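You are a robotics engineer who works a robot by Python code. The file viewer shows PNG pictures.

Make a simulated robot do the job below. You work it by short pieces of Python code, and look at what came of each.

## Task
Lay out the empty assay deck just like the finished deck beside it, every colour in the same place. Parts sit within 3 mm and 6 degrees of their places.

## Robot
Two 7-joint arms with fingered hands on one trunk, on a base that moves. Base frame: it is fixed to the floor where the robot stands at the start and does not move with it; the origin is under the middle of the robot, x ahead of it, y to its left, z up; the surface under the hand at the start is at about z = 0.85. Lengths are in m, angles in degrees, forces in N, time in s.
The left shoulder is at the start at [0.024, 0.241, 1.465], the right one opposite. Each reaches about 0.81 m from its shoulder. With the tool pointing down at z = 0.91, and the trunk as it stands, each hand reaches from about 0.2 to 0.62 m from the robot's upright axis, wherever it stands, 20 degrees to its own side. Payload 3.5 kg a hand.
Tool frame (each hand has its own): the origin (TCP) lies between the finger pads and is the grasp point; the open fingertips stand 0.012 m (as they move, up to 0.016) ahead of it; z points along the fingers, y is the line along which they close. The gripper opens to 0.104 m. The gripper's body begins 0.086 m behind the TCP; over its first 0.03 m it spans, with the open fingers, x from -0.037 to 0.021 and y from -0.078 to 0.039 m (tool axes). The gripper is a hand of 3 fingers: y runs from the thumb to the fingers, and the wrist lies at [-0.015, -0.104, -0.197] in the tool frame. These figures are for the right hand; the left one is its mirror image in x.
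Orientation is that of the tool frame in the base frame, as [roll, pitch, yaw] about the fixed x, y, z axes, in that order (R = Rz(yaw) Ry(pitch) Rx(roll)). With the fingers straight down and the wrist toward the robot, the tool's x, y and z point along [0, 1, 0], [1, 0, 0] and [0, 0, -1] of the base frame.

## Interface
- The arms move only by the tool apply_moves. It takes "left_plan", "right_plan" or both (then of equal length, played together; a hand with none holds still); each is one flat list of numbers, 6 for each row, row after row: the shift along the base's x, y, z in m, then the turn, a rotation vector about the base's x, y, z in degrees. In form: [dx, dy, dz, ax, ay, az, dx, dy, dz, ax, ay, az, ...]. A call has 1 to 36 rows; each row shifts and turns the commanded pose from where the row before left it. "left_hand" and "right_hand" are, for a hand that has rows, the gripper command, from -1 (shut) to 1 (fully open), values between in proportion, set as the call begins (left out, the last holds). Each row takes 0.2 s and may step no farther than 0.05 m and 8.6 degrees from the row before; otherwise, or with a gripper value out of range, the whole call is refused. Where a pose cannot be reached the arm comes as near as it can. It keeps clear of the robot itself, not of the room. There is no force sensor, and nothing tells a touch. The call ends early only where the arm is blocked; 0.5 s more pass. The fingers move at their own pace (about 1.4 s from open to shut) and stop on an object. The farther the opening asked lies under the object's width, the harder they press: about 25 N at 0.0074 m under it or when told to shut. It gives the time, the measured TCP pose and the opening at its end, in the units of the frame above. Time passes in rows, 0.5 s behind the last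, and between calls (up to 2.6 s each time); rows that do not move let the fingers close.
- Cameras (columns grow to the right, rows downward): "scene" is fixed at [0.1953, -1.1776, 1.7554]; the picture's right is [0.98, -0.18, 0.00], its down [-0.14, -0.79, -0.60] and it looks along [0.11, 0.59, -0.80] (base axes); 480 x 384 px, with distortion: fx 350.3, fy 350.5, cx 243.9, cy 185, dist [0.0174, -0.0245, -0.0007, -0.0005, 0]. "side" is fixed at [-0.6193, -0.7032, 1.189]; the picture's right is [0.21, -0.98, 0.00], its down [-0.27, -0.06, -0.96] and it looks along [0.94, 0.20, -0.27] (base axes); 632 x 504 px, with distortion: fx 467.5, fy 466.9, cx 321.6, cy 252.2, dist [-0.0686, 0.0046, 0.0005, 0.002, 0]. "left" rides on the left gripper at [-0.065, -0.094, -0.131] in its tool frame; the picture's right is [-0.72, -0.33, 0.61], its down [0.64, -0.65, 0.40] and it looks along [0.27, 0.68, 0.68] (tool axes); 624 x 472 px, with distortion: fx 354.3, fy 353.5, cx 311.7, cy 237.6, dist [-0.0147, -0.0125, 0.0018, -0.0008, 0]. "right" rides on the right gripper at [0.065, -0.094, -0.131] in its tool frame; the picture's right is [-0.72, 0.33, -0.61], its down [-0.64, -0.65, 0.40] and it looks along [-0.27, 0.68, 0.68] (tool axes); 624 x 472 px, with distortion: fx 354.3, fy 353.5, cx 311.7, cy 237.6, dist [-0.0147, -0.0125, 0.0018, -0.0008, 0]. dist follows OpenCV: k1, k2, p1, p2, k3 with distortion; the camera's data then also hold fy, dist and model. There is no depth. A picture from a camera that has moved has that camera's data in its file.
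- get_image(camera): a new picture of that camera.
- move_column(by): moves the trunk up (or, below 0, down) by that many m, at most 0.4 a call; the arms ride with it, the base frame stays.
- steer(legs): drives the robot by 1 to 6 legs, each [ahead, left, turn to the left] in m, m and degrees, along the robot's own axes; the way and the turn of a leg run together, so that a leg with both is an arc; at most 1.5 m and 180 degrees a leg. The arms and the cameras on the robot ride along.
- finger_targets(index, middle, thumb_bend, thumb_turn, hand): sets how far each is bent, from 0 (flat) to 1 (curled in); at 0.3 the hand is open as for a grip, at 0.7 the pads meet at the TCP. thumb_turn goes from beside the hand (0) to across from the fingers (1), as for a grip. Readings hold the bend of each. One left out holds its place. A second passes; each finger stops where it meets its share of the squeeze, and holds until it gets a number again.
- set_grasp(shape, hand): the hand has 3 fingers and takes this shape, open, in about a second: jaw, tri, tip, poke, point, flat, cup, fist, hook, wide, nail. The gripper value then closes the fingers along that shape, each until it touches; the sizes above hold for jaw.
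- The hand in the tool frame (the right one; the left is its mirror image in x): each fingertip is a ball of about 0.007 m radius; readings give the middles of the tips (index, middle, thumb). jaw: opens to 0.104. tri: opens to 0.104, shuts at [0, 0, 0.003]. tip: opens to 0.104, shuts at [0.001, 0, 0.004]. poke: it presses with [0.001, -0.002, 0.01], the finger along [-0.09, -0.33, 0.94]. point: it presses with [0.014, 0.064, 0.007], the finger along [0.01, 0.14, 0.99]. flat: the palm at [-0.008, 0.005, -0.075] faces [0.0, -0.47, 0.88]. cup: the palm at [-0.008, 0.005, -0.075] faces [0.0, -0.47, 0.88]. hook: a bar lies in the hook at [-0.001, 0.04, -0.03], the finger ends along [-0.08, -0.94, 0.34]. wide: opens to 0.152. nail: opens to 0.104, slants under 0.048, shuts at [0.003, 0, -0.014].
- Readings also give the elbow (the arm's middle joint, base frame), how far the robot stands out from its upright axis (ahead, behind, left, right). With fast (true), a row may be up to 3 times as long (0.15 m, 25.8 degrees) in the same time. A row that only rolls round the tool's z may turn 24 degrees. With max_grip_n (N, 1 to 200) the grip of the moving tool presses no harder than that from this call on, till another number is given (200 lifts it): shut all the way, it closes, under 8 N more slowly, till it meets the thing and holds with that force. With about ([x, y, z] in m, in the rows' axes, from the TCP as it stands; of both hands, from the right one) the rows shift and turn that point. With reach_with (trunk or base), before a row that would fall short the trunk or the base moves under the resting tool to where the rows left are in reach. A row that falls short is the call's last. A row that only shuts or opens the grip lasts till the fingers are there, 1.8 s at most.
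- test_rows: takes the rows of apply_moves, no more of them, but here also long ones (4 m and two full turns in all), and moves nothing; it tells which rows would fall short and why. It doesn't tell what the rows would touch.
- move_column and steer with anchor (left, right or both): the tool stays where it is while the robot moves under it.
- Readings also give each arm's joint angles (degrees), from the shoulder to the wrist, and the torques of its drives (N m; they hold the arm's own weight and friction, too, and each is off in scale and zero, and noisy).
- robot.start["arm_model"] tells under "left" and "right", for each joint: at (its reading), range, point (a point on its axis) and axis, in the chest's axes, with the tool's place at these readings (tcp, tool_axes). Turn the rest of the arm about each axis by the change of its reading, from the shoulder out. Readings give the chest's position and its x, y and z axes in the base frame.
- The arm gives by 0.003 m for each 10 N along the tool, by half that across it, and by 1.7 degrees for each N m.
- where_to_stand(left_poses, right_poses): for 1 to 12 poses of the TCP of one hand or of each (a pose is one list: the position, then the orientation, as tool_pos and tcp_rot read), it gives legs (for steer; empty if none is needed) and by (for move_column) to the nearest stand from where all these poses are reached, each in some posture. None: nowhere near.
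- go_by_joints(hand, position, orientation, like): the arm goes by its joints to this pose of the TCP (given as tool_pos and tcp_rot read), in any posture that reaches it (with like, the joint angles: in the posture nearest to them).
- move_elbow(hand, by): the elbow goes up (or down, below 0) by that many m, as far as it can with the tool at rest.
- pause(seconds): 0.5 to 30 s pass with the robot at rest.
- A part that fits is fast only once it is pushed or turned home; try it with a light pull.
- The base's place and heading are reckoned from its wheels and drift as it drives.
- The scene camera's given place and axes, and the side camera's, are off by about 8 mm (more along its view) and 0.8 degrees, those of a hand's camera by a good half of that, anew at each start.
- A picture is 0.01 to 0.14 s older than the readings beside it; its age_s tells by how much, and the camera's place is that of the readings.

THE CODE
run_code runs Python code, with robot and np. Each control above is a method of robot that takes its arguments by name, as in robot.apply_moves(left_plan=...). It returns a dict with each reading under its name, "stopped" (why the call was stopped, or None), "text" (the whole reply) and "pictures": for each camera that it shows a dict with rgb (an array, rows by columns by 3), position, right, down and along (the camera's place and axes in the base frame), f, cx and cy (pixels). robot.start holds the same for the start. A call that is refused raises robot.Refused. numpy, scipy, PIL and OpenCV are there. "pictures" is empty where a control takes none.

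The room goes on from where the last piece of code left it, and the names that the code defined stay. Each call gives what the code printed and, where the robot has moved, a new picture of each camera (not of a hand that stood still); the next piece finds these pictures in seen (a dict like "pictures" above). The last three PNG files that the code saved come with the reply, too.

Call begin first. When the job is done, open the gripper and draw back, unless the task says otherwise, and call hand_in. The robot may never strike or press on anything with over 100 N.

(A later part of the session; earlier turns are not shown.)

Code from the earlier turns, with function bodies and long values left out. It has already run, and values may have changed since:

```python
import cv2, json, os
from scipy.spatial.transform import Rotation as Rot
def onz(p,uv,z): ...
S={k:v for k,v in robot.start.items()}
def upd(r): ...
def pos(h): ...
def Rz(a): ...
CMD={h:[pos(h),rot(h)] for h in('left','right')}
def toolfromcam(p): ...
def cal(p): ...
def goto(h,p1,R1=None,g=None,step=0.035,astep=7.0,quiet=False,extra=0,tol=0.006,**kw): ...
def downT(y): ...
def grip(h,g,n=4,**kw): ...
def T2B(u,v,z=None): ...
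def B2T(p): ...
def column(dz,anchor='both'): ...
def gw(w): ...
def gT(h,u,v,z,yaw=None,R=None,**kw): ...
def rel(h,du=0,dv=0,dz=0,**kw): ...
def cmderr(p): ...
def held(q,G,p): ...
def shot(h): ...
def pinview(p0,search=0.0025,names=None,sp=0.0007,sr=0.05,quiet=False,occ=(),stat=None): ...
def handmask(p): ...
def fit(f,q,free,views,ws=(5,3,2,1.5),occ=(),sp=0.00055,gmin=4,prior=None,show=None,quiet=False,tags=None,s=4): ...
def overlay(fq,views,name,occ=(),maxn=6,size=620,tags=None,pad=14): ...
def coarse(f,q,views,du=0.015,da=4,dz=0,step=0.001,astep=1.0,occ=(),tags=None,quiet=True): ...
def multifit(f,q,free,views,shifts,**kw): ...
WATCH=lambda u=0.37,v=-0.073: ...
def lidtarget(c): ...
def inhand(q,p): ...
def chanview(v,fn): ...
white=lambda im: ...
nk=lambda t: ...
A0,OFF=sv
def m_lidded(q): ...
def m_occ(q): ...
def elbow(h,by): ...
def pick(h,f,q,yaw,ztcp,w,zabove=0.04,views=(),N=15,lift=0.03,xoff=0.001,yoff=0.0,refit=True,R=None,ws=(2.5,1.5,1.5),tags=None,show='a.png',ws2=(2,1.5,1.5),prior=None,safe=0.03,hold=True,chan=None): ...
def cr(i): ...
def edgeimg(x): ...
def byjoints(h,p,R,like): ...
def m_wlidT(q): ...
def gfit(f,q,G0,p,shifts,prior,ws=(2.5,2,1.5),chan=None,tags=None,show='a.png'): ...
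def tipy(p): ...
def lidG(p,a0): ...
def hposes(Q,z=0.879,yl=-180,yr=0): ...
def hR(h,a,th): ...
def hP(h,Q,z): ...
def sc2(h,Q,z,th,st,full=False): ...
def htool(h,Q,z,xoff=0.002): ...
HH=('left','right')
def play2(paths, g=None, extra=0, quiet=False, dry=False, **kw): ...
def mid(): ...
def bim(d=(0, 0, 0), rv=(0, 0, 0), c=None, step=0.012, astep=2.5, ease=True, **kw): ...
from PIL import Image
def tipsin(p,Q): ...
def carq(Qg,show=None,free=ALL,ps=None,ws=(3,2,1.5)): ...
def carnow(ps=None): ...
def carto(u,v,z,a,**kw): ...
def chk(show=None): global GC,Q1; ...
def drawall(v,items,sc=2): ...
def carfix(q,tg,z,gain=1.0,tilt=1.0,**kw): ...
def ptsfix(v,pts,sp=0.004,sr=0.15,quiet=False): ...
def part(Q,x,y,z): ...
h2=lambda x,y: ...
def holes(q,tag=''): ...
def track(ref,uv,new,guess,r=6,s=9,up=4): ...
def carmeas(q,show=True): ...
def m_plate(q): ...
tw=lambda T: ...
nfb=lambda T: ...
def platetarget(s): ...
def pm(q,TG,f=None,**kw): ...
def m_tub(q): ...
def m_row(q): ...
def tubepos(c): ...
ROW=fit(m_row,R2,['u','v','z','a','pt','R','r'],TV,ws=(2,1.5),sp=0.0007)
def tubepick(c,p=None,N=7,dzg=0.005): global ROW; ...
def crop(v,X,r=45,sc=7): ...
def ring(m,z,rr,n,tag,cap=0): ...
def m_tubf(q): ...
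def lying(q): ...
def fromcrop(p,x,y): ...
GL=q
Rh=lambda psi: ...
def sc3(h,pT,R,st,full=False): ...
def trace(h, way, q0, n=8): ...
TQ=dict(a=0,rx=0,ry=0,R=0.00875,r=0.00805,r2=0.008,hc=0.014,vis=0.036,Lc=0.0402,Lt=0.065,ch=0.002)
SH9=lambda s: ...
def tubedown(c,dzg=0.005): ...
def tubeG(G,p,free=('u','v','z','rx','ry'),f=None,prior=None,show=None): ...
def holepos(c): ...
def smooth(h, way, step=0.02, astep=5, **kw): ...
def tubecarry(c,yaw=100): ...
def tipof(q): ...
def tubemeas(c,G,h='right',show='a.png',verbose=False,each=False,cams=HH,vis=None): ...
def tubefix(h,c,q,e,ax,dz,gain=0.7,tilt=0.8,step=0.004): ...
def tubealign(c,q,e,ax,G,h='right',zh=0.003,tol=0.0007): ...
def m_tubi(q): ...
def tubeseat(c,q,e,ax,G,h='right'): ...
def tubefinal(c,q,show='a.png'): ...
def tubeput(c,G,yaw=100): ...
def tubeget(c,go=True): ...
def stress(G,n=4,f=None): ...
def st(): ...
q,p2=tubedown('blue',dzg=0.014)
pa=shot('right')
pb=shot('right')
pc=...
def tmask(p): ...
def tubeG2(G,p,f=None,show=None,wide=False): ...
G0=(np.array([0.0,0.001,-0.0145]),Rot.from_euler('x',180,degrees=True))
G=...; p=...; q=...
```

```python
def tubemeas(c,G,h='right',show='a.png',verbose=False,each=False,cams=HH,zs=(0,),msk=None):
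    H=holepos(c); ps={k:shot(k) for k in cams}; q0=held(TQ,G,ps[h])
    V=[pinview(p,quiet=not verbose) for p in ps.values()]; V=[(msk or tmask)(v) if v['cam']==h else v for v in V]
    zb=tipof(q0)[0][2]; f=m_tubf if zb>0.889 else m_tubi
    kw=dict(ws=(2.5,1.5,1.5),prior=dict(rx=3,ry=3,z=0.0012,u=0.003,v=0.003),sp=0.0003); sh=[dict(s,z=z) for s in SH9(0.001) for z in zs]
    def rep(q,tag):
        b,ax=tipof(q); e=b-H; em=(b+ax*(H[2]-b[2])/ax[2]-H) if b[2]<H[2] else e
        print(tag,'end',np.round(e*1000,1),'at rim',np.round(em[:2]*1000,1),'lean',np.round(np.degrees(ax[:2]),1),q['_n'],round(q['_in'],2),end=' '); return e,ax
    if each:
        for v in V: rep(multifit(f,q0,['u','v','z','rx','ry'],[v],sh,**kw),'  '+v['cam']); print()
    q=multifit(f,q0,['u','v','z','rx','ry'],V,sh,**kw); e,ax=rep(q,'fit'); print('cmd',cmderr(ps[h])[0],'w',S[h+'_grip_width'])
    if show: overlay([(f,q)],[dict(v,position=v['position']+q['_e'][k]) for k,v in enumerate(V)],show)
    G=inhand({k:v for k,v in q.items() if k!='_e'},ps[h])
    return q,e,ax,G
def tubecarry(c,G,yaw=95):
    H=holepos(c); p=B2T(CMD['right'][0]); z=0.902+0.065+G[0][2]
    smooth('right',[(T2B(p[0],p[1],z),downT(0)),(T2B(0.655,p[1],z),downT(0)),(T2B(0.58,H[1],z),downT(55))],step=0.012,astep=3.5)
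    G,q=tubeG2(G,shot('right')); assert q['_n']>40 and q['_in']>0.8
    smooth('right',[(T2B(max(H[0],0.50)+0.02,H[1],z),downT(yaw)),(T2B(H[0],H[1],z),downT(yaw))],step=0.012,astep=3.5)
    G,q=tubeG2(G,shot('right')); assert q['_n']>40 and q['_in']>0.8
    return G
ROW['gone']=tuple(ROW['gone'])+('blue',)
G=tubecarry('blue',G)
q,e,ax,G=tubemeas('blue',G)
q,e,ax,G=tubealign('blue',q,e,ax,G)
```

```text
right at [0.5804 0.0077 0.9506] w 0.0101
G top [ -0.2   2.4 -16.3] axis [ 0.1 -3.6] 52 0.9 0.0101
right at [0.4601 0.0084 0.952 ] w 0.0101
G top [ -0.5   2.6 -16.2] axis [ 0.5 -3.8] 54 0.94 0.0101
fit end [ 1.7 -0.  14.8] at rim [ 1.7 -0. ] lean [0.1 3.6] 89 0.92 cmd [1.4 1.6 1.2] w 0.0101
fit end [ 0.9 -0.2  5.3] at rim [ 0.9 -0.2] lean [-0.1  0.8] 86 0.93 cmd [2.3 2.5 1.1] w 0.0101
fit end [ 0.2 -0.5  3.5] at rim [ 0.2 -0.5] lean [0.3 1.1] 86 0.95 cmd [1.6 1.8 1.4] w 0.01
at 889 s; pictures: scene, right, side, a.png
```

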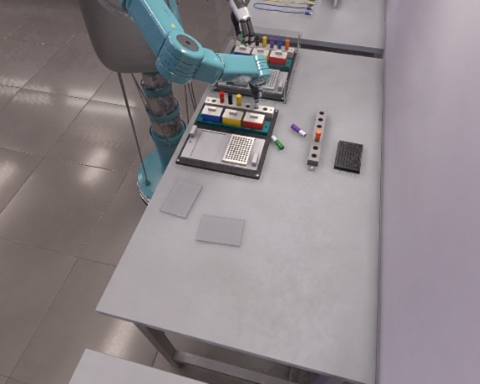

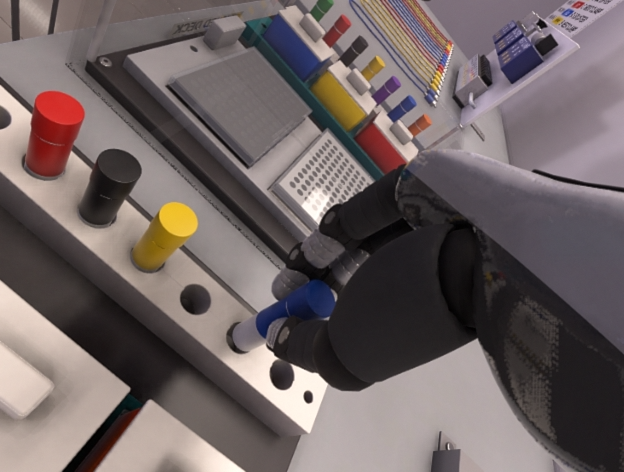

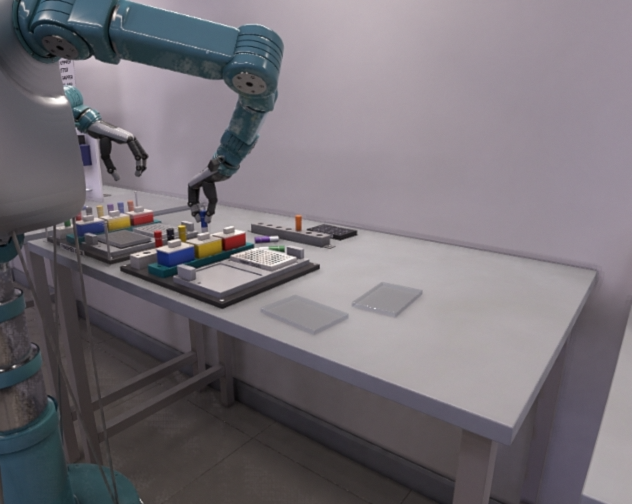

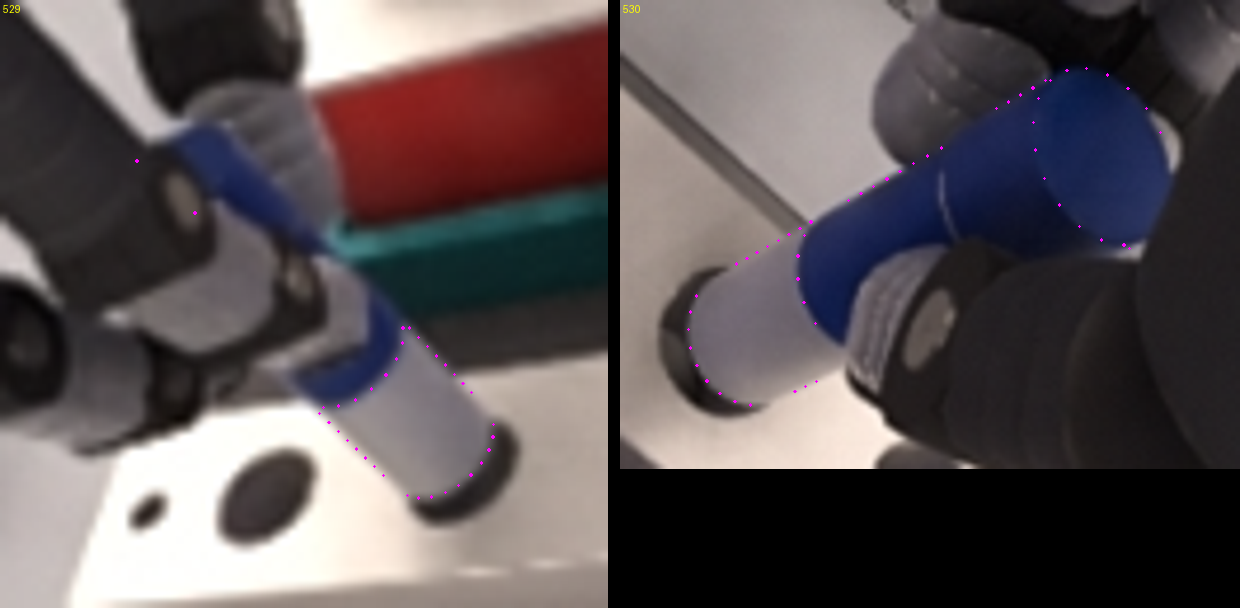

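```python
def tubein(c,q,e,ax,G,w=0.030):
    assert np.hypot(e[0],e[1])<0.0011 and q['_in']>0.7
    tubefix('right',c,q,e,ax,-0.005-e[2],0.4,0,step=0.003); q,e,ax,G=tubemeas(c,G); assert e[2]<-0.0025
    tubefix('right',c,q,e,ax,0.9318-q['z'],0.3,0,step=0.004); q,e,ax,G=tubemeas(c,G); assert q['z']<0.935
    grip('right',gw(w),5); rel('right',dz=0.028,step=0.007,quiet=True); rel('right',dz=0.022,step=0.02,quiet=True); return tubefinal(c,q)
q=tubein('blue',q,e,ax,G)
```

```text
fit end [ 0.7 -0.6 -4.8] at rim [ 0.7 -0.5] lean [-0.8  1.7] 38 0.92 cmd [1.2 1.6 1.4] w 0.0097
fit end [ -0.2  -0.3 -21.2] at rim [-0.4  0.4] lean [-0.3  1.9] 41 0.98 cmd [1.3 2.3 2.7] w 0.0098
blue final top [-0.3 -0.3] 0.9311 tilt 0.0 0.2 91 0.92
at 896 s; pictures: scene, right, side, a.png
```

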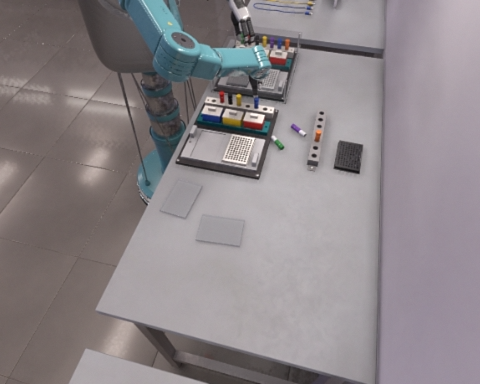

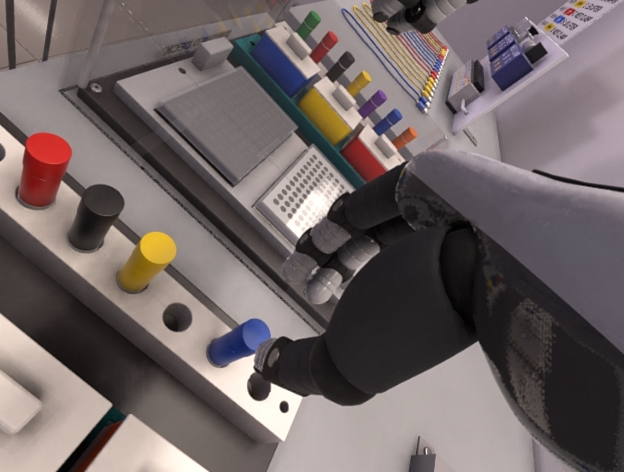

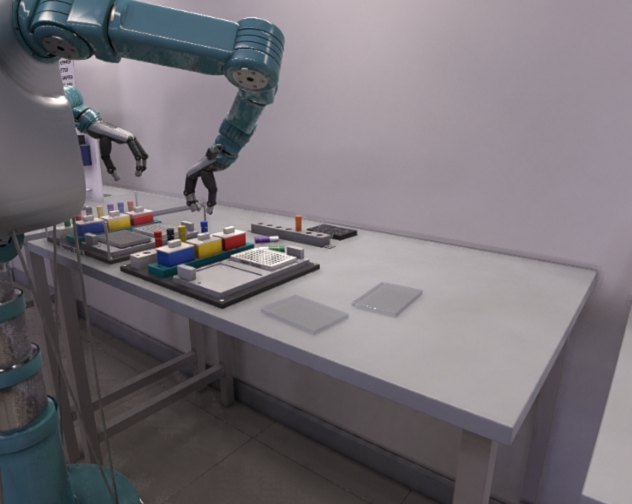

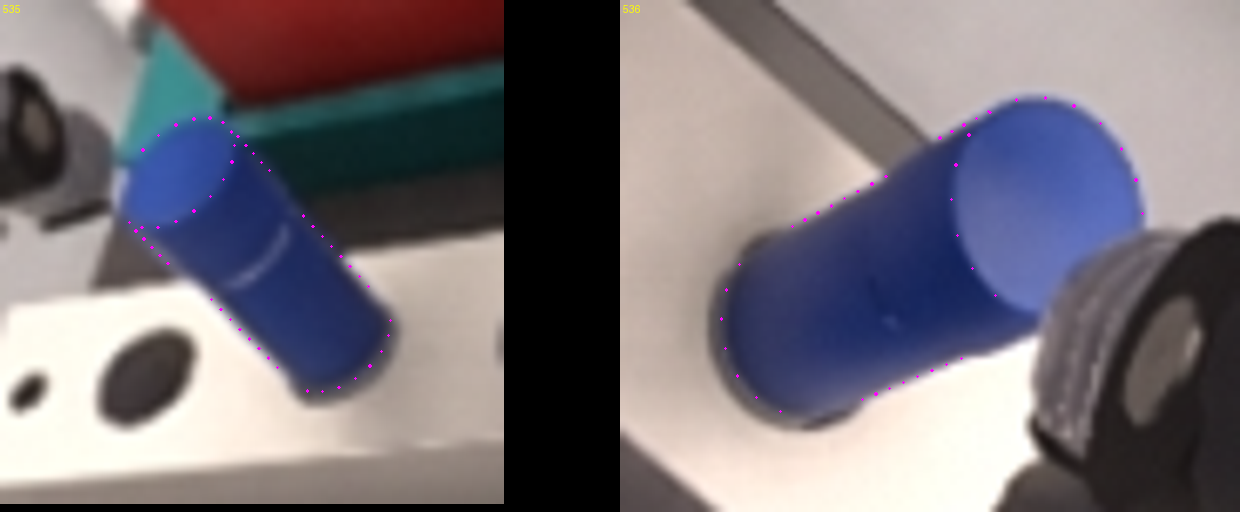

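```python
X=tubepos('orange')
smooth('right',[(T2B(0.53,0.0,0.98),downT(80)),(T2B(0.62,-0.05,0.98),downT(20))],step=0.035,astep=7)
q,p2=tubedown('orange',dzg=0.014); G=inhand(q,p2)
grip('right',gw(0.0065),7,max_grip_n=16); G,q=tubeG2(G,shot('right'),f=m_tubi,wide=True)
rel('right',dz=0.010,step=0.004,quiet=True); upd(robot.pause(seconds=1.5)); G,q=tubeG2(G,shot('right'),f=m_tubi,wide=True)
rel('right',dz=0.015,step=0.004,quiet=True); upd(robot.pause(seconds=1.5)); G,q=tubeG2(G,shot('right'),wide=True)
upd(robot.apply_moves(right_plan=[0,0,0.004,0,0,8, 0,0,-0.004,0,0,8, 0,0,0.004,0,0,-8, 0,0,-0.004,0,0,-8, 0,0,0.004,0,0,-8, 0,0,-0.004,0,0,8])); G,q=tubeG2(G,shot('right'),show='b.png')
```

```text
right at [ 0.6228 -0.0474  0.9829] w 0.0284
orange row off [ 1.2 -0.5 -0.2] 23 1.0 rel [ -1.6  -2.2 -28.3]
  rel [-0.7 -0.1 14.9] 32 0.97
G top [  1.1   3.3 -16.3] axis [-0.8 -4.9] 38 0.89 0.007
G top [  0.7   3.4 -16.6] axis [-0.3 -4.7] 35 0.97 0.0062
G top [  1.7   3.  -17.1] axis [-0.6 -4.3] 59 0.97 0.0079
G top [  1.6   3.2 -17. ] axis [-0.4 -4.6] 59 0.95 0.0077
at 912 s; pictures: scene, right, side, b.png
```

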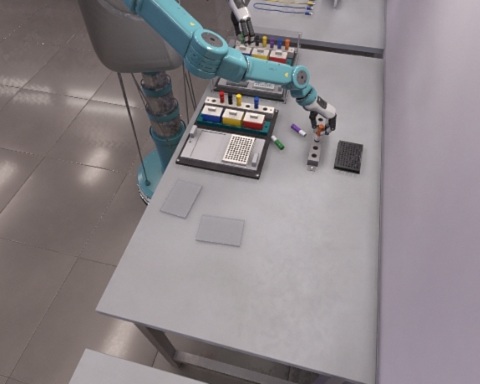

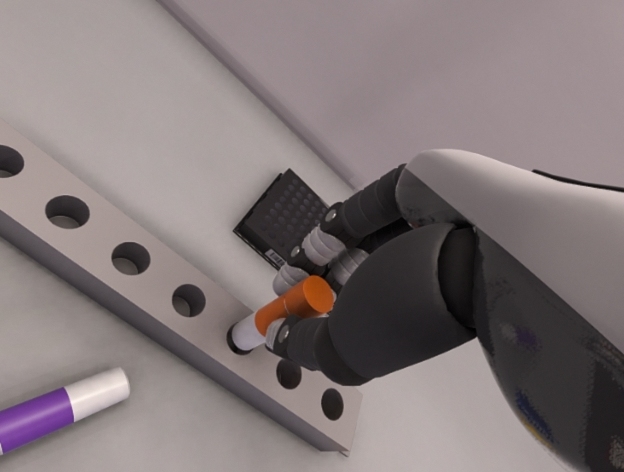

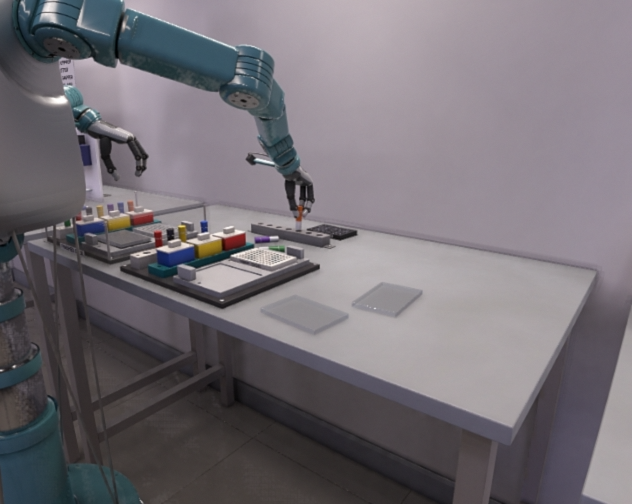

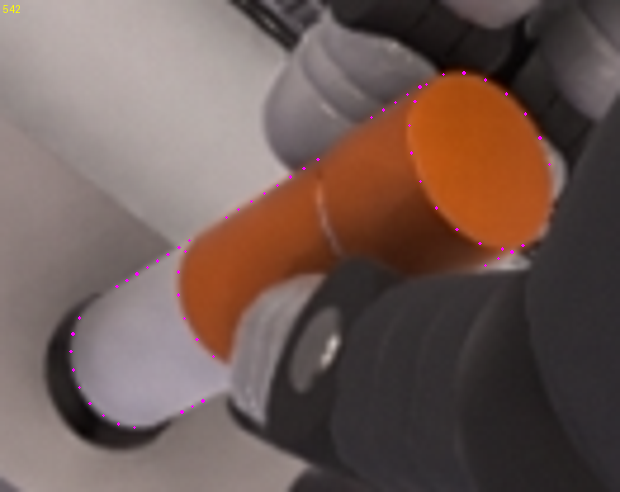

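```python
print(S['right_fingertips'],S['right_bend'],S['right_grip_width'])
p=shot('right')
Image.fromarray(np.hstack([cv2.resize(q['rgb'][220:390,210:380],None,fx=4,fy=4,interpolation=cv2.INTER_CUBIC) for q in(pc,p)])).save('a.png')
```

```text
[[0.0095, 0.0118, 0.0042], [-0.0094, 0.0098, 0.0037], [0.0, -0.0123, 0.003]] [0.66, 0.68, 0.67, 1.0] 0.0077
at 912 s; pictures: a.png
```

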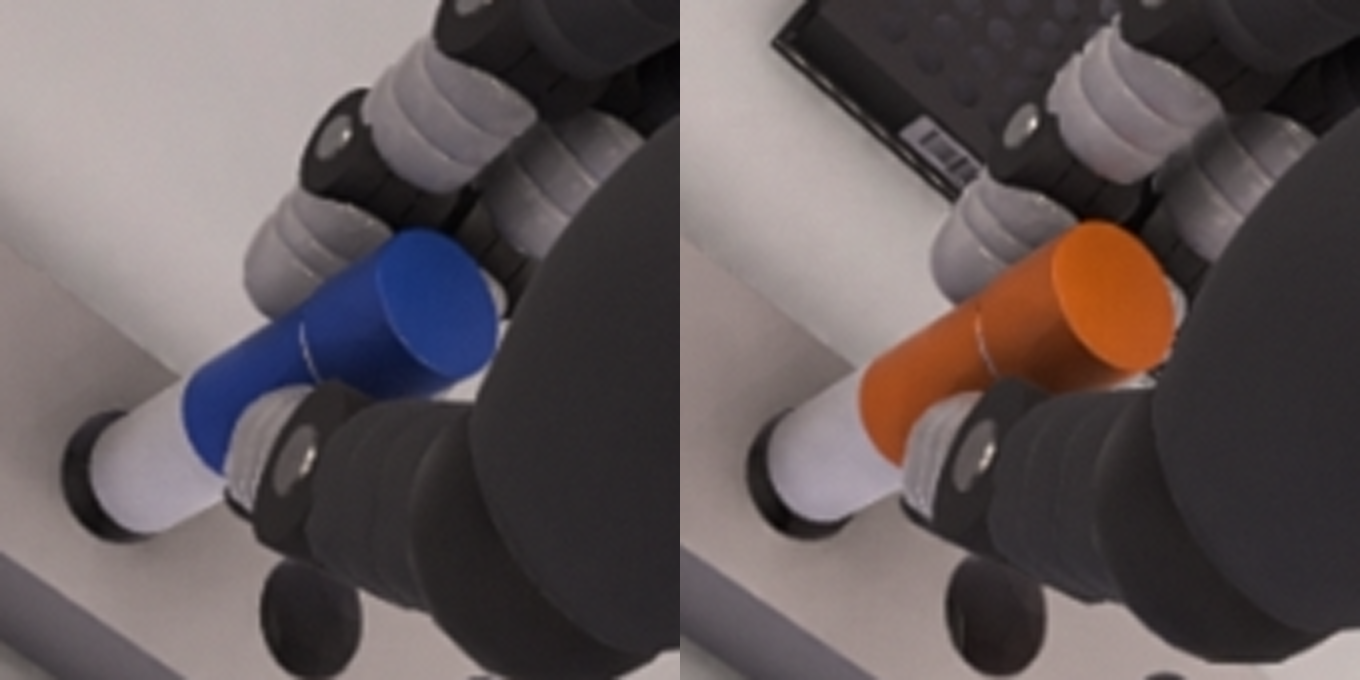

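```python
ROW['gone']=tuple(ROW['gone'])+('orange',)
G=tubecarry('orange',G,92)
q,e,ax,G=tubemeas('orange',G)
q,e,ax,G=tubealign('orange',q,e,ax,G)
q=tubein('orange',q,e,ax,G)
```

```text
right at [0.5822 0.0089 0.9512] w 0.0064
G top [  1.4   3.  -16.1] axis [-0.6 -3.1] 59 0.95 0.0064
right at [0.4935 0.0079 0.9489] w 0.008
G top [  2.3   3.2 -16.7] axis [-1.3 -3.2] 59 0.95 0.008
fit end [ 0.9  0.9 14. ] at rim [0.9 0.9] lean [-1.4  3.2] 110 0.94 cmd [1.  1.9 0.2] w 0.008
fit end [-0.5  0.2  5.8] at rim [-0.5  0.2] lean [0.8 0.5] 107 0.94 cmd [0.8 1.9 2.5] w 0.008
fit end [-0.2  0.6 -5.7] at rim [-0.1  0.6] lean [ 1.  -0.2] 58 0.97 cmd [1.4 2.5 0.9] w 0.0076
fit end [ -0.3   0.7 -20.8] at rim [-0.2  0.7] lean [ 0.2 -0.1] 62 0.95 cmd [0.6 3.5 2.2] w 0.0074
orange final top [0.6 0.6] 0.9307 tilt 0.1 -0.1 100 0.96
at 930 s; pictures: scene, right, side, a.png
```

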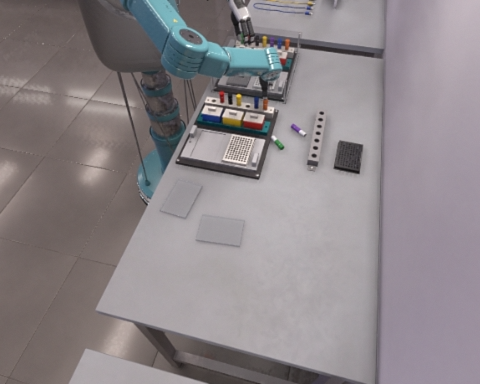

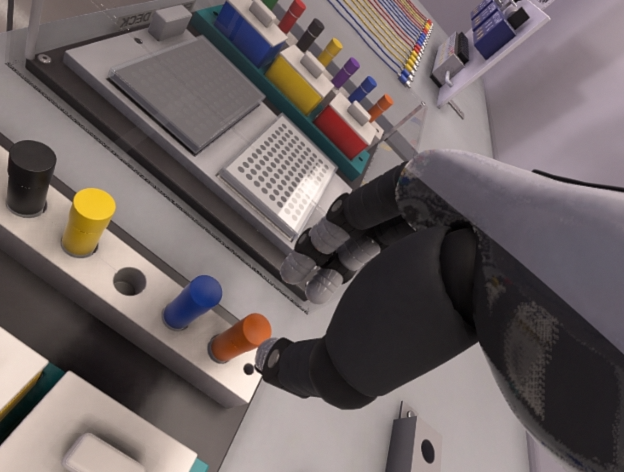

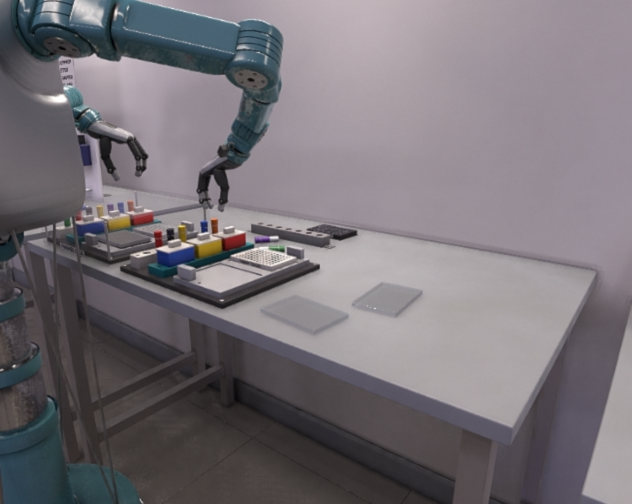

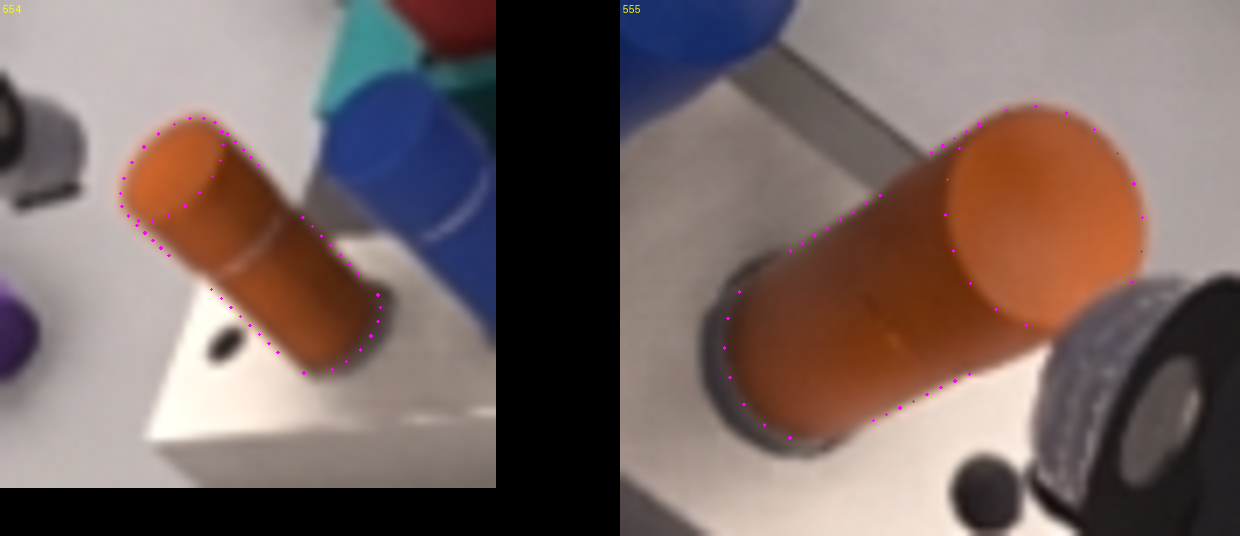

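```python
smooth('right',[(T2B(0.53,-0.02,0.985),downT(80)),(T2B(0.60,-0.13,0.975),downT(30))],step=0.035,astep=7)
p=shot('right')
def findlying(c,views,q=None):
    hs={'purple':(120,150),'green':(45,80)}[c]
    if q is None:
        v=cal(views[0]); hsv=cv2.cvtColor(v['rgb'],cv2.COLOR_RGB2HSV); m=(hsv[...,0]>=hs[0])&(hsv[...,0]<=hs[1])&(hsv[...,1]>110)&(handmask(views[0])==0)
        ys,xs=np.nonzero(m); P=np.array([B2T(onz(v,(x,y),0.8573))[:2] for x,y in zip(xs[::5],ys[::5])]); P=P[(P[:,0]>0.54)&(P[:,0]<0.70)&(P[:,1]<0.08)&(P[:,1]>-0.3)]
        c0=P.mean(0); d=np.linalg.svd(P-c0)[2][0]; best=None
        for s in(1,-1):
            t=c0+s*d*0.020; q=dict(TQ,u=t[0],v=t[1],z=0.8578,a=np.degrees(np.arctan2(s*d[1],s*d[0])),ry=-0.7)
            q=coarse(lying,q,views,0.004,6,step=0.001,astep=1.5); q=fit(lying,q,['u','v','a'],views,ws=(3,2,1.5))
            if best is None or q['_n']*q['_in']>best['_n']*best['_in']: best=q
        return best
    q=coarse(lying,dict(q,**{k:TQ[k] for k in('R','r','r2','Lc','Lt','ch')}),views,0.006,3,step=0.001,astep=1); return fit(lying,q,['u','v','a'],views,ws=(3,2,1.5))
PU=findlying('purple',[p]); GL=findlying('green',[p],GL); overlay([(lying,PU),(lying,GL)],[p],'a.png')
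def gpt(q,s=0.043): g=np.array([q['u'],q['v'],0])-Rz(q['a']).apply([s,0,0]); g[2]=0.8635; return g
for st_ in[(0.01,v,hd,-0.22) for v in(-0.3,-0.2,-0.1) for hd in(-50,-38,-25)]:
    print(st_,'purple',sc3('left',gpt(PU),downT(PU['a']+90),st_),'green',sc3('left',gpt(GL),downT(GL['a']+90),st_))
```

```text
right at [ 0.6007 -0.1278  0.9756] w 0.0296
u=633.02(0.62) v=-49.64(0.60) a=-34.80(0.49) | n=35/69 in=0.83 med=0.32 emax=0.1
u=602.50(0.60) v=-22.62(0.58) a=144.60(0.18) | n=66/69 in=0.95 med=0.17 emax=0.0
u=587.73(0.56) v=-142.11(0.55) a=-45.96(0.10) | n=68/68 in=1.00 med=0.12 emax=0.4
(0.01, -0.3, -50, -0.22) purple 16 green 19
(0.01, -0.3, -38, -0.22) purple -22 green 26
(0.01, -0.3, -25, -0.22) purple -147 green 24
(0.01, -0.2, -50, -0.22) purple 33 green 19
(0.01, -0.2, -38, -0.22) purple 15 green 16
(0.01, -0.2, -25, -0.22) purple -112 green 19
(0.01, -0.1, -50, -0.22) purple 37 green 13
(0.01, -0.1, -38, -0.22) purple 16 green 15
(0.01, -0.1, -25, -0.22) purple -135 green 19
at 933 s; pictures: scene, right, side, a.png
```

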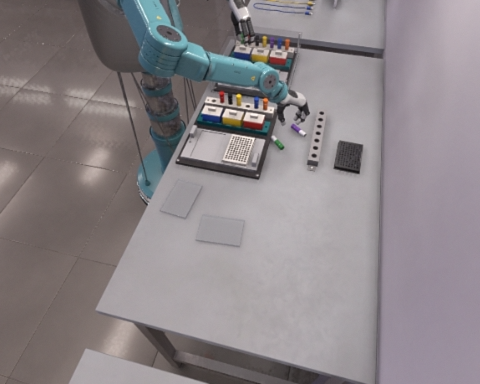

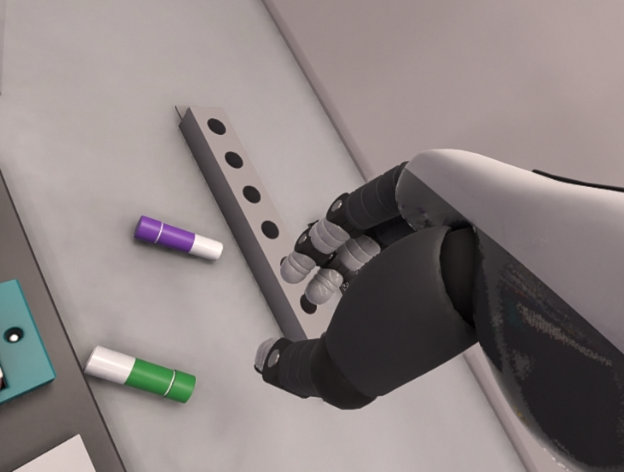

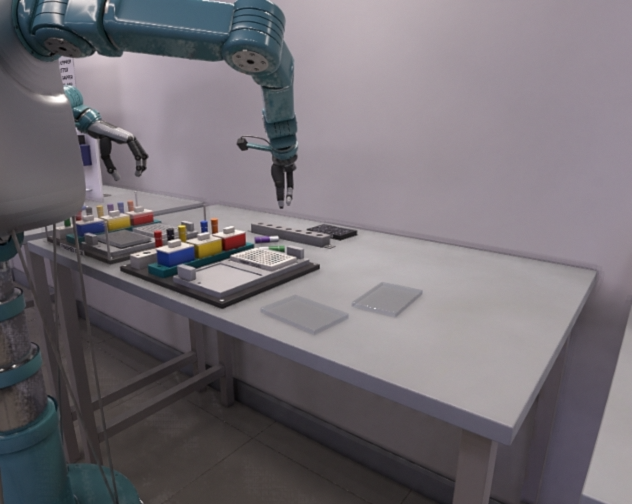

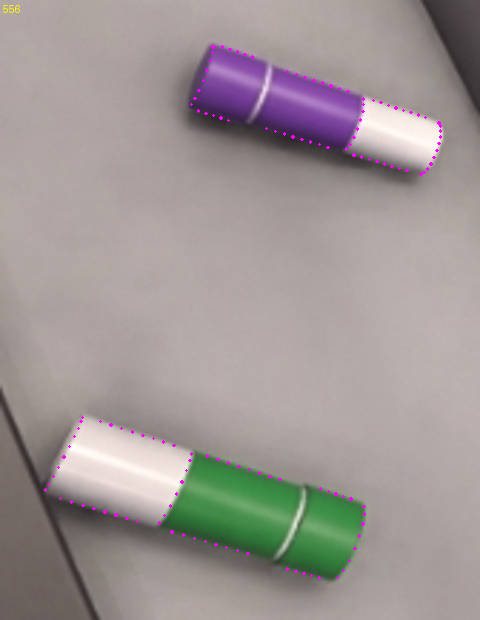

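```python
column(-0.19,anchor='right')
def lyingdown(h,q,s,yaw,w=0.029,zt=0.8640):
    g=gpt(q,s); r=gT(h,g[0],g[1],0.95,yaw,g=gw(w),quiet=True); assert not r['bad']
    r=gT(h,g[0],g[1],0.888,yaw,step=0.015,quiet=True,extra=1); assert not r['bad']
    p=shot(h); q=coarse(lying,q,[p],0.004,2,step=0.001,astep=1); q=fit(lying,q,['u','v','a'],[p],ws=(2.5,1.5,1.5),sp=0.0001); assert q['_in']>0.75
    g=gpt(q,s); tp,tR=toolfromcam(p); d=g-B2T(tp); da=(q['a']+90-yaw+90)%180-90; print('rel',np.round(d*1000,1),round(da,1))
    goto(h,CMD[h][0]+Rz(A0).apply([d[0],d[1],zt+0.002-B2T(tp)[2]]),Rz(da)*CMD[h][1],step=0.006,quiet=True,extra=1)
    p=shot(h); z0=toolfromcam(p)[0][2]; c0=CMD[h][0][2]; print('z',round(z0,4),'rel',np.round((g-B2T(toolfromcam(p)[0]))*1000,1))
    for i in range(5):
        rel(h,dz=-0.0015,step=0.002,quiet=True,extra=1); p=shot(h); z=toolfromcam(p)[0][2]; lag=(z-z0)-(CMD[h][0][2]-c0); print('  z',round(z,4),'tcp',round(pos(h)[2],4),'lag',round(lag*1000,1))
        if lag>0.0014: break
    return q,p,lag
q,p,lag=lyingdown('right',GL,0.024,GL['a']+90)
Image.fromarray(cv2.resize(p['rgb'][220:420,180:420],None,fx=4,fy=4,interpolation=cv2.INTER_CUBIC)).save('a.png')
```

```text
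stand [ 5.0000e-03  1.2000e-01  2.4019e+01 -1.9000e-01] 
u=587.21(0.14) v=-143.32(0.13) a=-45.83(0.13) | n=54/55 in=0.94 med=0.21 emax=0.0
rel [ -0.6  -0.1 -23.9] 0.1
z 0.8667 rel [-0.9 -1.6 -3.2]
  z 0.8647 tcp 0.864 lag -0.6
  z 0.8622 tcp 0.863 lag -1.6
  z 0.8617 tcp 0.8625 lag -0.6
  z 0.8615 tcp 0.8623 lag 0.8
  z 0.8623 tcp 0.8614 lag 3.1
at 941 s; pictures: scene, right, left, side, a.png
```

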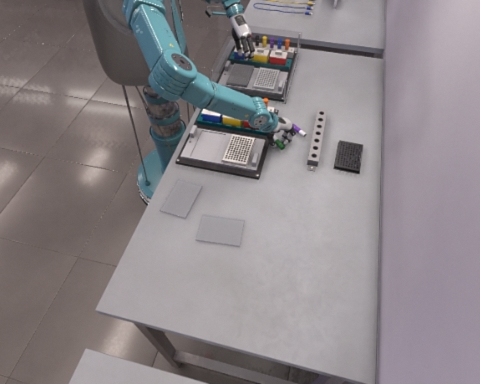

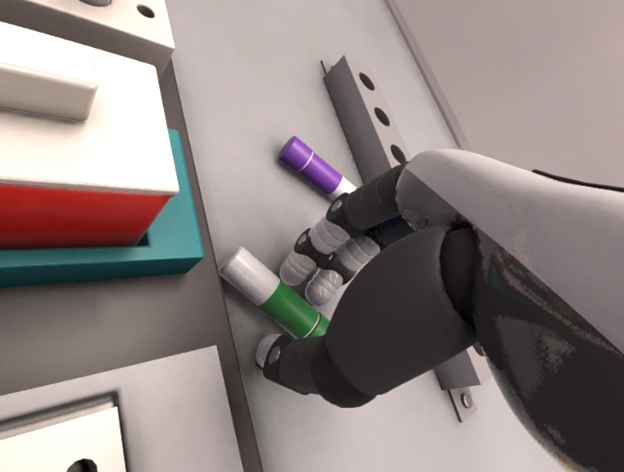

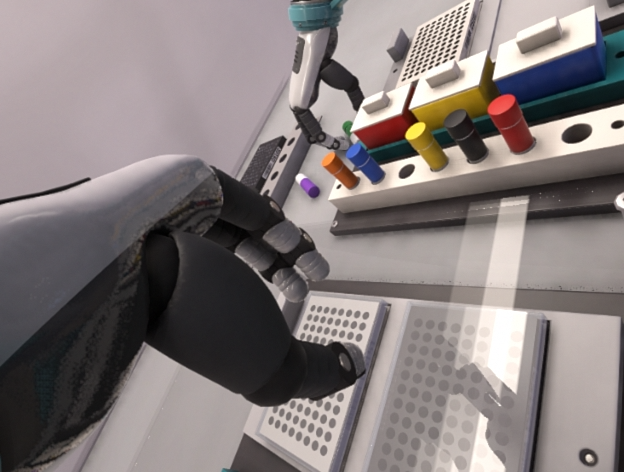

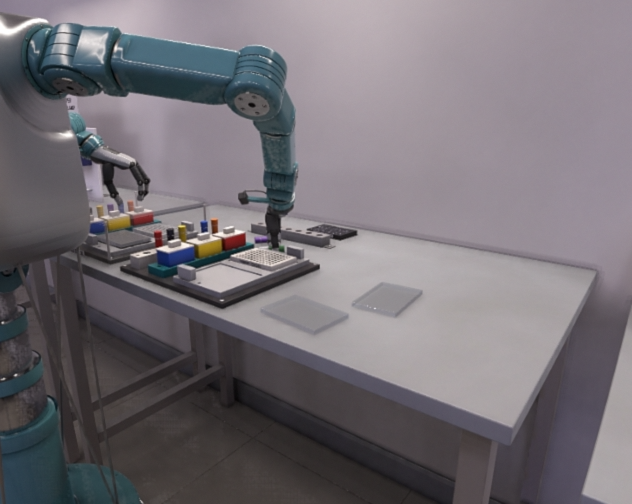

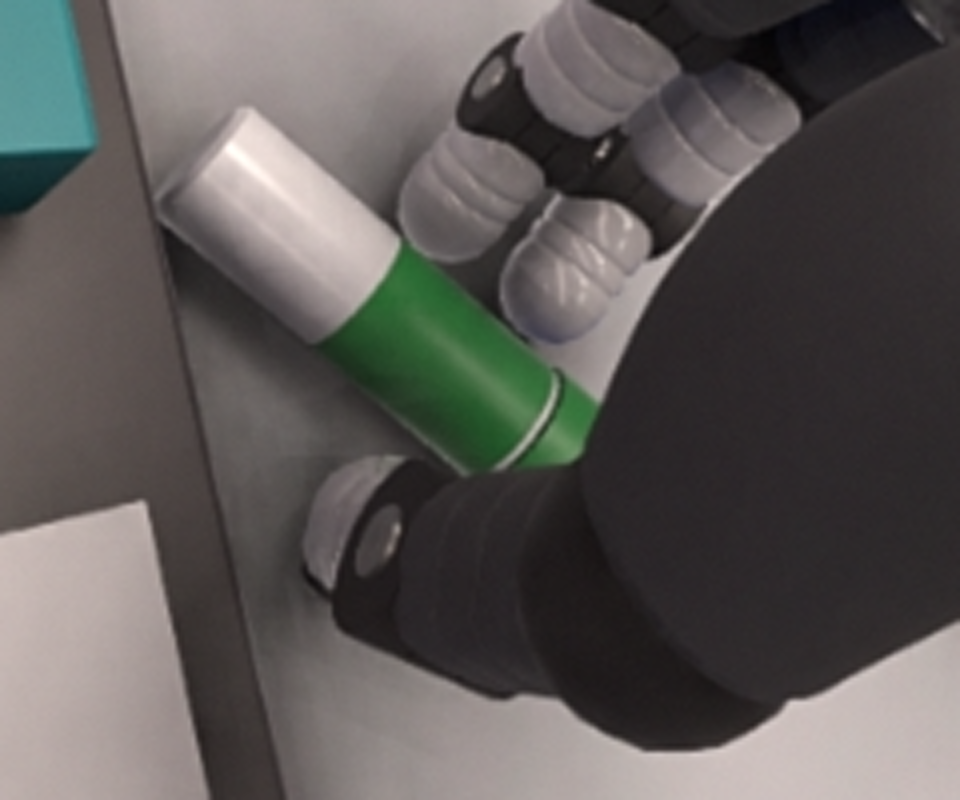

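```python
rel('right',dz=0.0043,step=0.003,quiet=True,extra=1); p=shot('right'); print(toolfromcam(p)[0][2],pos('right')[2])
rel('left',dz=0.06,step=0.02,quiet=True)
G=inhand(q,p)
def lyG(G,p,show=None,q=None):
    q1=held(q or GL,G,p); v=tmask(p) if p['cam']=='right' else lmask(p)
    q1=multifit(lying,q1,['u','v','z','a','ry'],[v],[dict(s,z=z) for s in SH9(0.001) for z in(-0.001,0,0.001)],ws=(2.5,1.5,1.5),prior=dict(a=3,ry=3,z=0.002,u=0.003,v=0.003),sp=0.0001)
    if show: overlay([(lying,q1)],[v],show)
    G=inhand(q1,p); ax=G[1].apply([1,0,0]); c=G[0]-ax*G[0][0]/ax[0]
    print('top',np.round(G[0]*1000,1),'axis at x=0',np.round(c[1:]*1000,1),'dir',np.round(np.degrees(ax[1:]),1),q1['_n'],round(q1['_in'],2),np.round(p['tips']*1000,1).tolist(),S[p['cam']+'_grip_width']); return G
def lmask(p):
    m=np.zeros((472,624),np.uint8); cv2.fillPoly(m,[np.array([(620-x,y+2) for x,y in[(260,340),(266,322),(280,313),(298,313),(326,318),(334,292),(380,240),(624,150),(624,472),(300,400),(260,365)]],np.int32)],255)
    return dict(p,mask=m)
grip('right',gw(0.0085),7,max_grip_n=14); pa=shot('right'); G=lyG(G,pa)
rel('right',dz=0.006,step=0.003,quiet=True); G=lyG(G,shot('right'))
for i in range(3):
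    upd(robot.apply_moves(right_plan=[0,0,0.004,0,0,0, 0,0,-0.004,0,0,0]*6)); pb=shot('right'); G=lyG(G,pb,show='b.png')
Image.fromarray(np.hstack([cv2.resize(q['rgb'][220:390,200:370],None,fx=4,fy=4,interpolation=cv2.INTER_CUBIC) for q in(pa,pb)])).save('a.png')
```

```text
0.8627766868421818 0.8637
top [-23.4  -1.6   3.4] axis at x=0 [-1.   3.4] dir [-1.5  0.1] 45 0.91 [[8.6, 12.9, 3.7], [-7.9, 12.1, 2.7], [-1.2, -12.8, 3.3]] 0.0117
top [-23.3  -1.9   3.2] axis at x=0 [-0.9  3.4] dir [-2.2 -0.5] 47 0.98 [[8.6, 12.9, 3.7], [-8.8, 11.7, 2.6], [-1.2, -12.8, 3.3]] 0.0118
top [-23.4  -1.9   3.1] axis at x=0 [-0.9  3.4] dir [-2.3 -0.7] 46 1.0 [[8.6, 12.9, 3.7], [-8.8, 11.7, 2.6], [-0.1, -12.3, 2.2]] 0.0118
top [-23.8  -2.6   3. ] axis at x=0 [-1.1  3.4] dir [-3.6 -0.9] 45 0.98 [[8.6, 12.9, 3.7], [-9.8, 12.0, 4.2], [0.4, -13.5, 3.3]] 0.0117
top [-23.9  -2.3   3.5] axis at x=0 [-1.3  3.4] dir [-2.3  0.2] 44 0.95 [[8.6, 12.9, 3.7], [-9.8, 12.0, 4.2], [0.3, -13.7, 2.8]] 0.0118
at 956 s; pictures: scene, right, left, side, b.png, a.png
```

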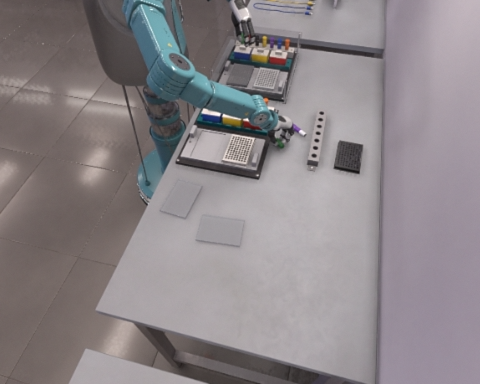

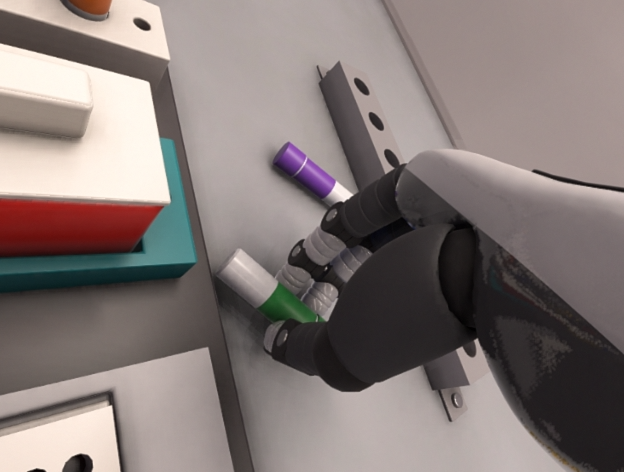

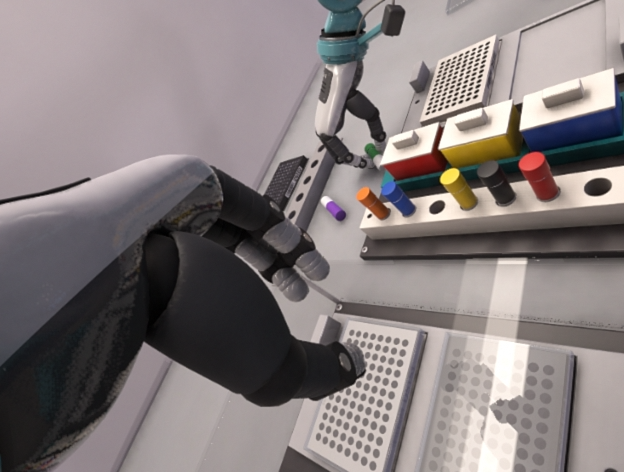

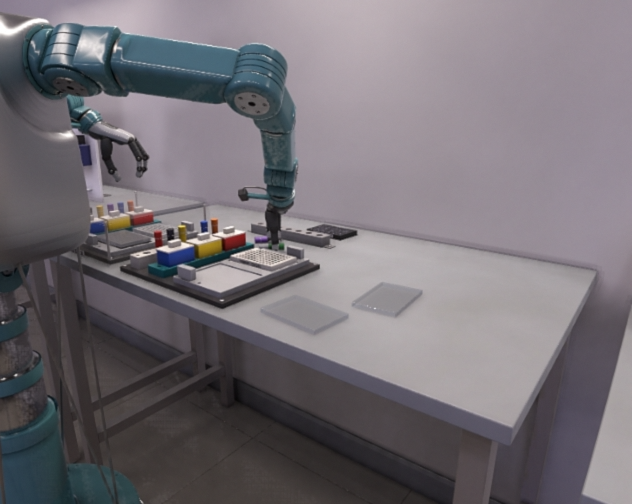

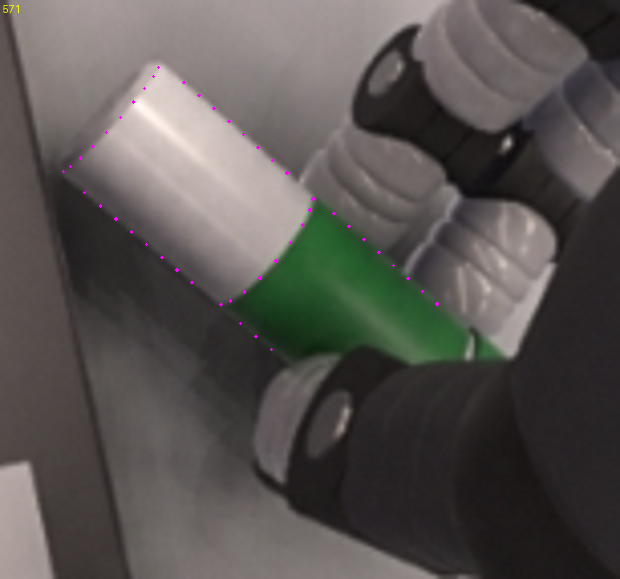

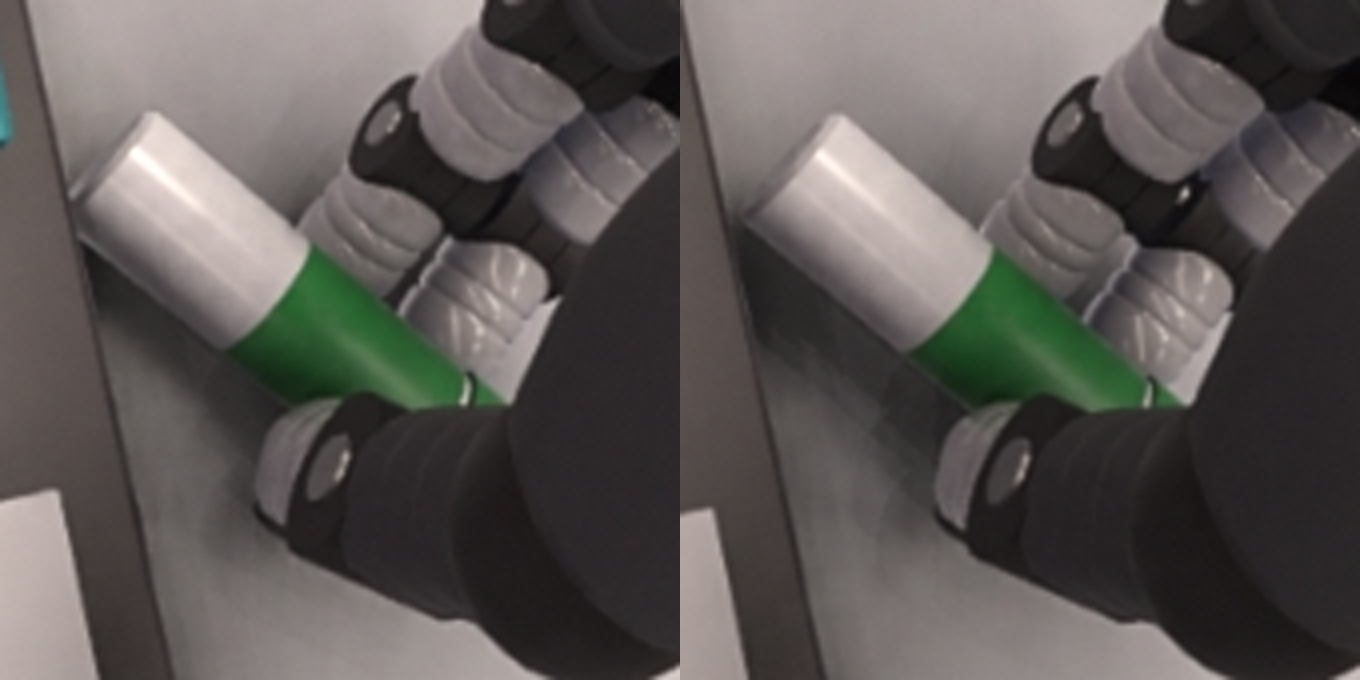

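```python
z=B2T(CMD['right'][0])[2]
smooth('right',[(T2B(0.59,-0.14,z),CMD['right'][1]),(T2B(0.605,-0.185,z),downT(0))],step=0.01,astep=4)
p=shot('right'); G=lyG(G,p); q=held(GL,G,p); print(q['z'],toolfromcam(p)[0][2])
rel('right',dz=0.8628-toolfromcam(p)[0][2],step=0.002,quiet=True,extra=1); p=shot('right'); GL=dict(held(GL,G,p),z=0.8578,rx=0,ry=-0.7); print(toolfromcam(p)[0][2])
grip('right',gw(0.029),6); rel('right',dz=0.03,step=0.008,quiet=True); GL=findlying('green',[shot('right')],GL)
rel('right',dz=0.05,step=0.025,quiet=True)
q,p,lag=lyingdown('right',PU,0.033,PU['a']-90)
rel('right',dz=lag+0.0012,step=0.003,quiet=True,extra=1); p=shot('right'); print(toolfromcam(p)[0][2],pos('right')[2])
G=inhand(q,p); grip('right',gw(0.0085),7,max_grip_n=14); G=lyG(G,shot('right'),q=PU)
rel('right',dz=0.006,step=0.003,quiet=True); G=lyG(G,shot('right'),q=PU,show='b.png')
```

```text
right at [ 0.6057 -0.1847  0.8687] w 0.0118
top [-24.1  -2.1   3.5] axis at x=0 [-1.1  3.6] dir [-2.2 -0.1] 45 1.0 [[9.3, 11.7, 3.9], [-9.8, 12.0, 4.2], [0.3, -13.7, 2.8]] 0.0118
0.8659152879764815 0.869376791711749
0.8624143826804631
u=601.67(0.62) v=-207.29(0.56) a=-93.34(0.16) | n=46/52 in=0.91 med=0.12 emax=0.1
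u=601.65(0.14) v=-23.14(0.13) a=144.77(0.16) | n=42/42 in=0.98 med=0.14 emax=0.0
rel [ -1.6  -0.6 -24.1] 0.2
z 0.8662 rel [ 0.5 -0.9 -2.7]
  z 0.8664 tcp 0.8642 lag 1.6
0.8671435011683339 0.8667
top [31.6 -1.1 12. ] axis at x=0 [ 1.  12.9] dir [-3.8 -1.7] 42 0.93 [[8.5, 11.2, 4.6], [-8.7, 12.2, 3.6], [0.7, -13.4, 3.0]] 0.0094
top [31.2 -0.7 11. ] axis at x=0 [ 2.2 14.7] dir [-5.3 -6.7] 41 1.0 [[8.5, 11.2, 4.6], [-8.6, 11.1, 3.0], [-0.9, -11.7, 1.4]] 0.0116
at 975 s; pictures: scene, right, side, b.png
```

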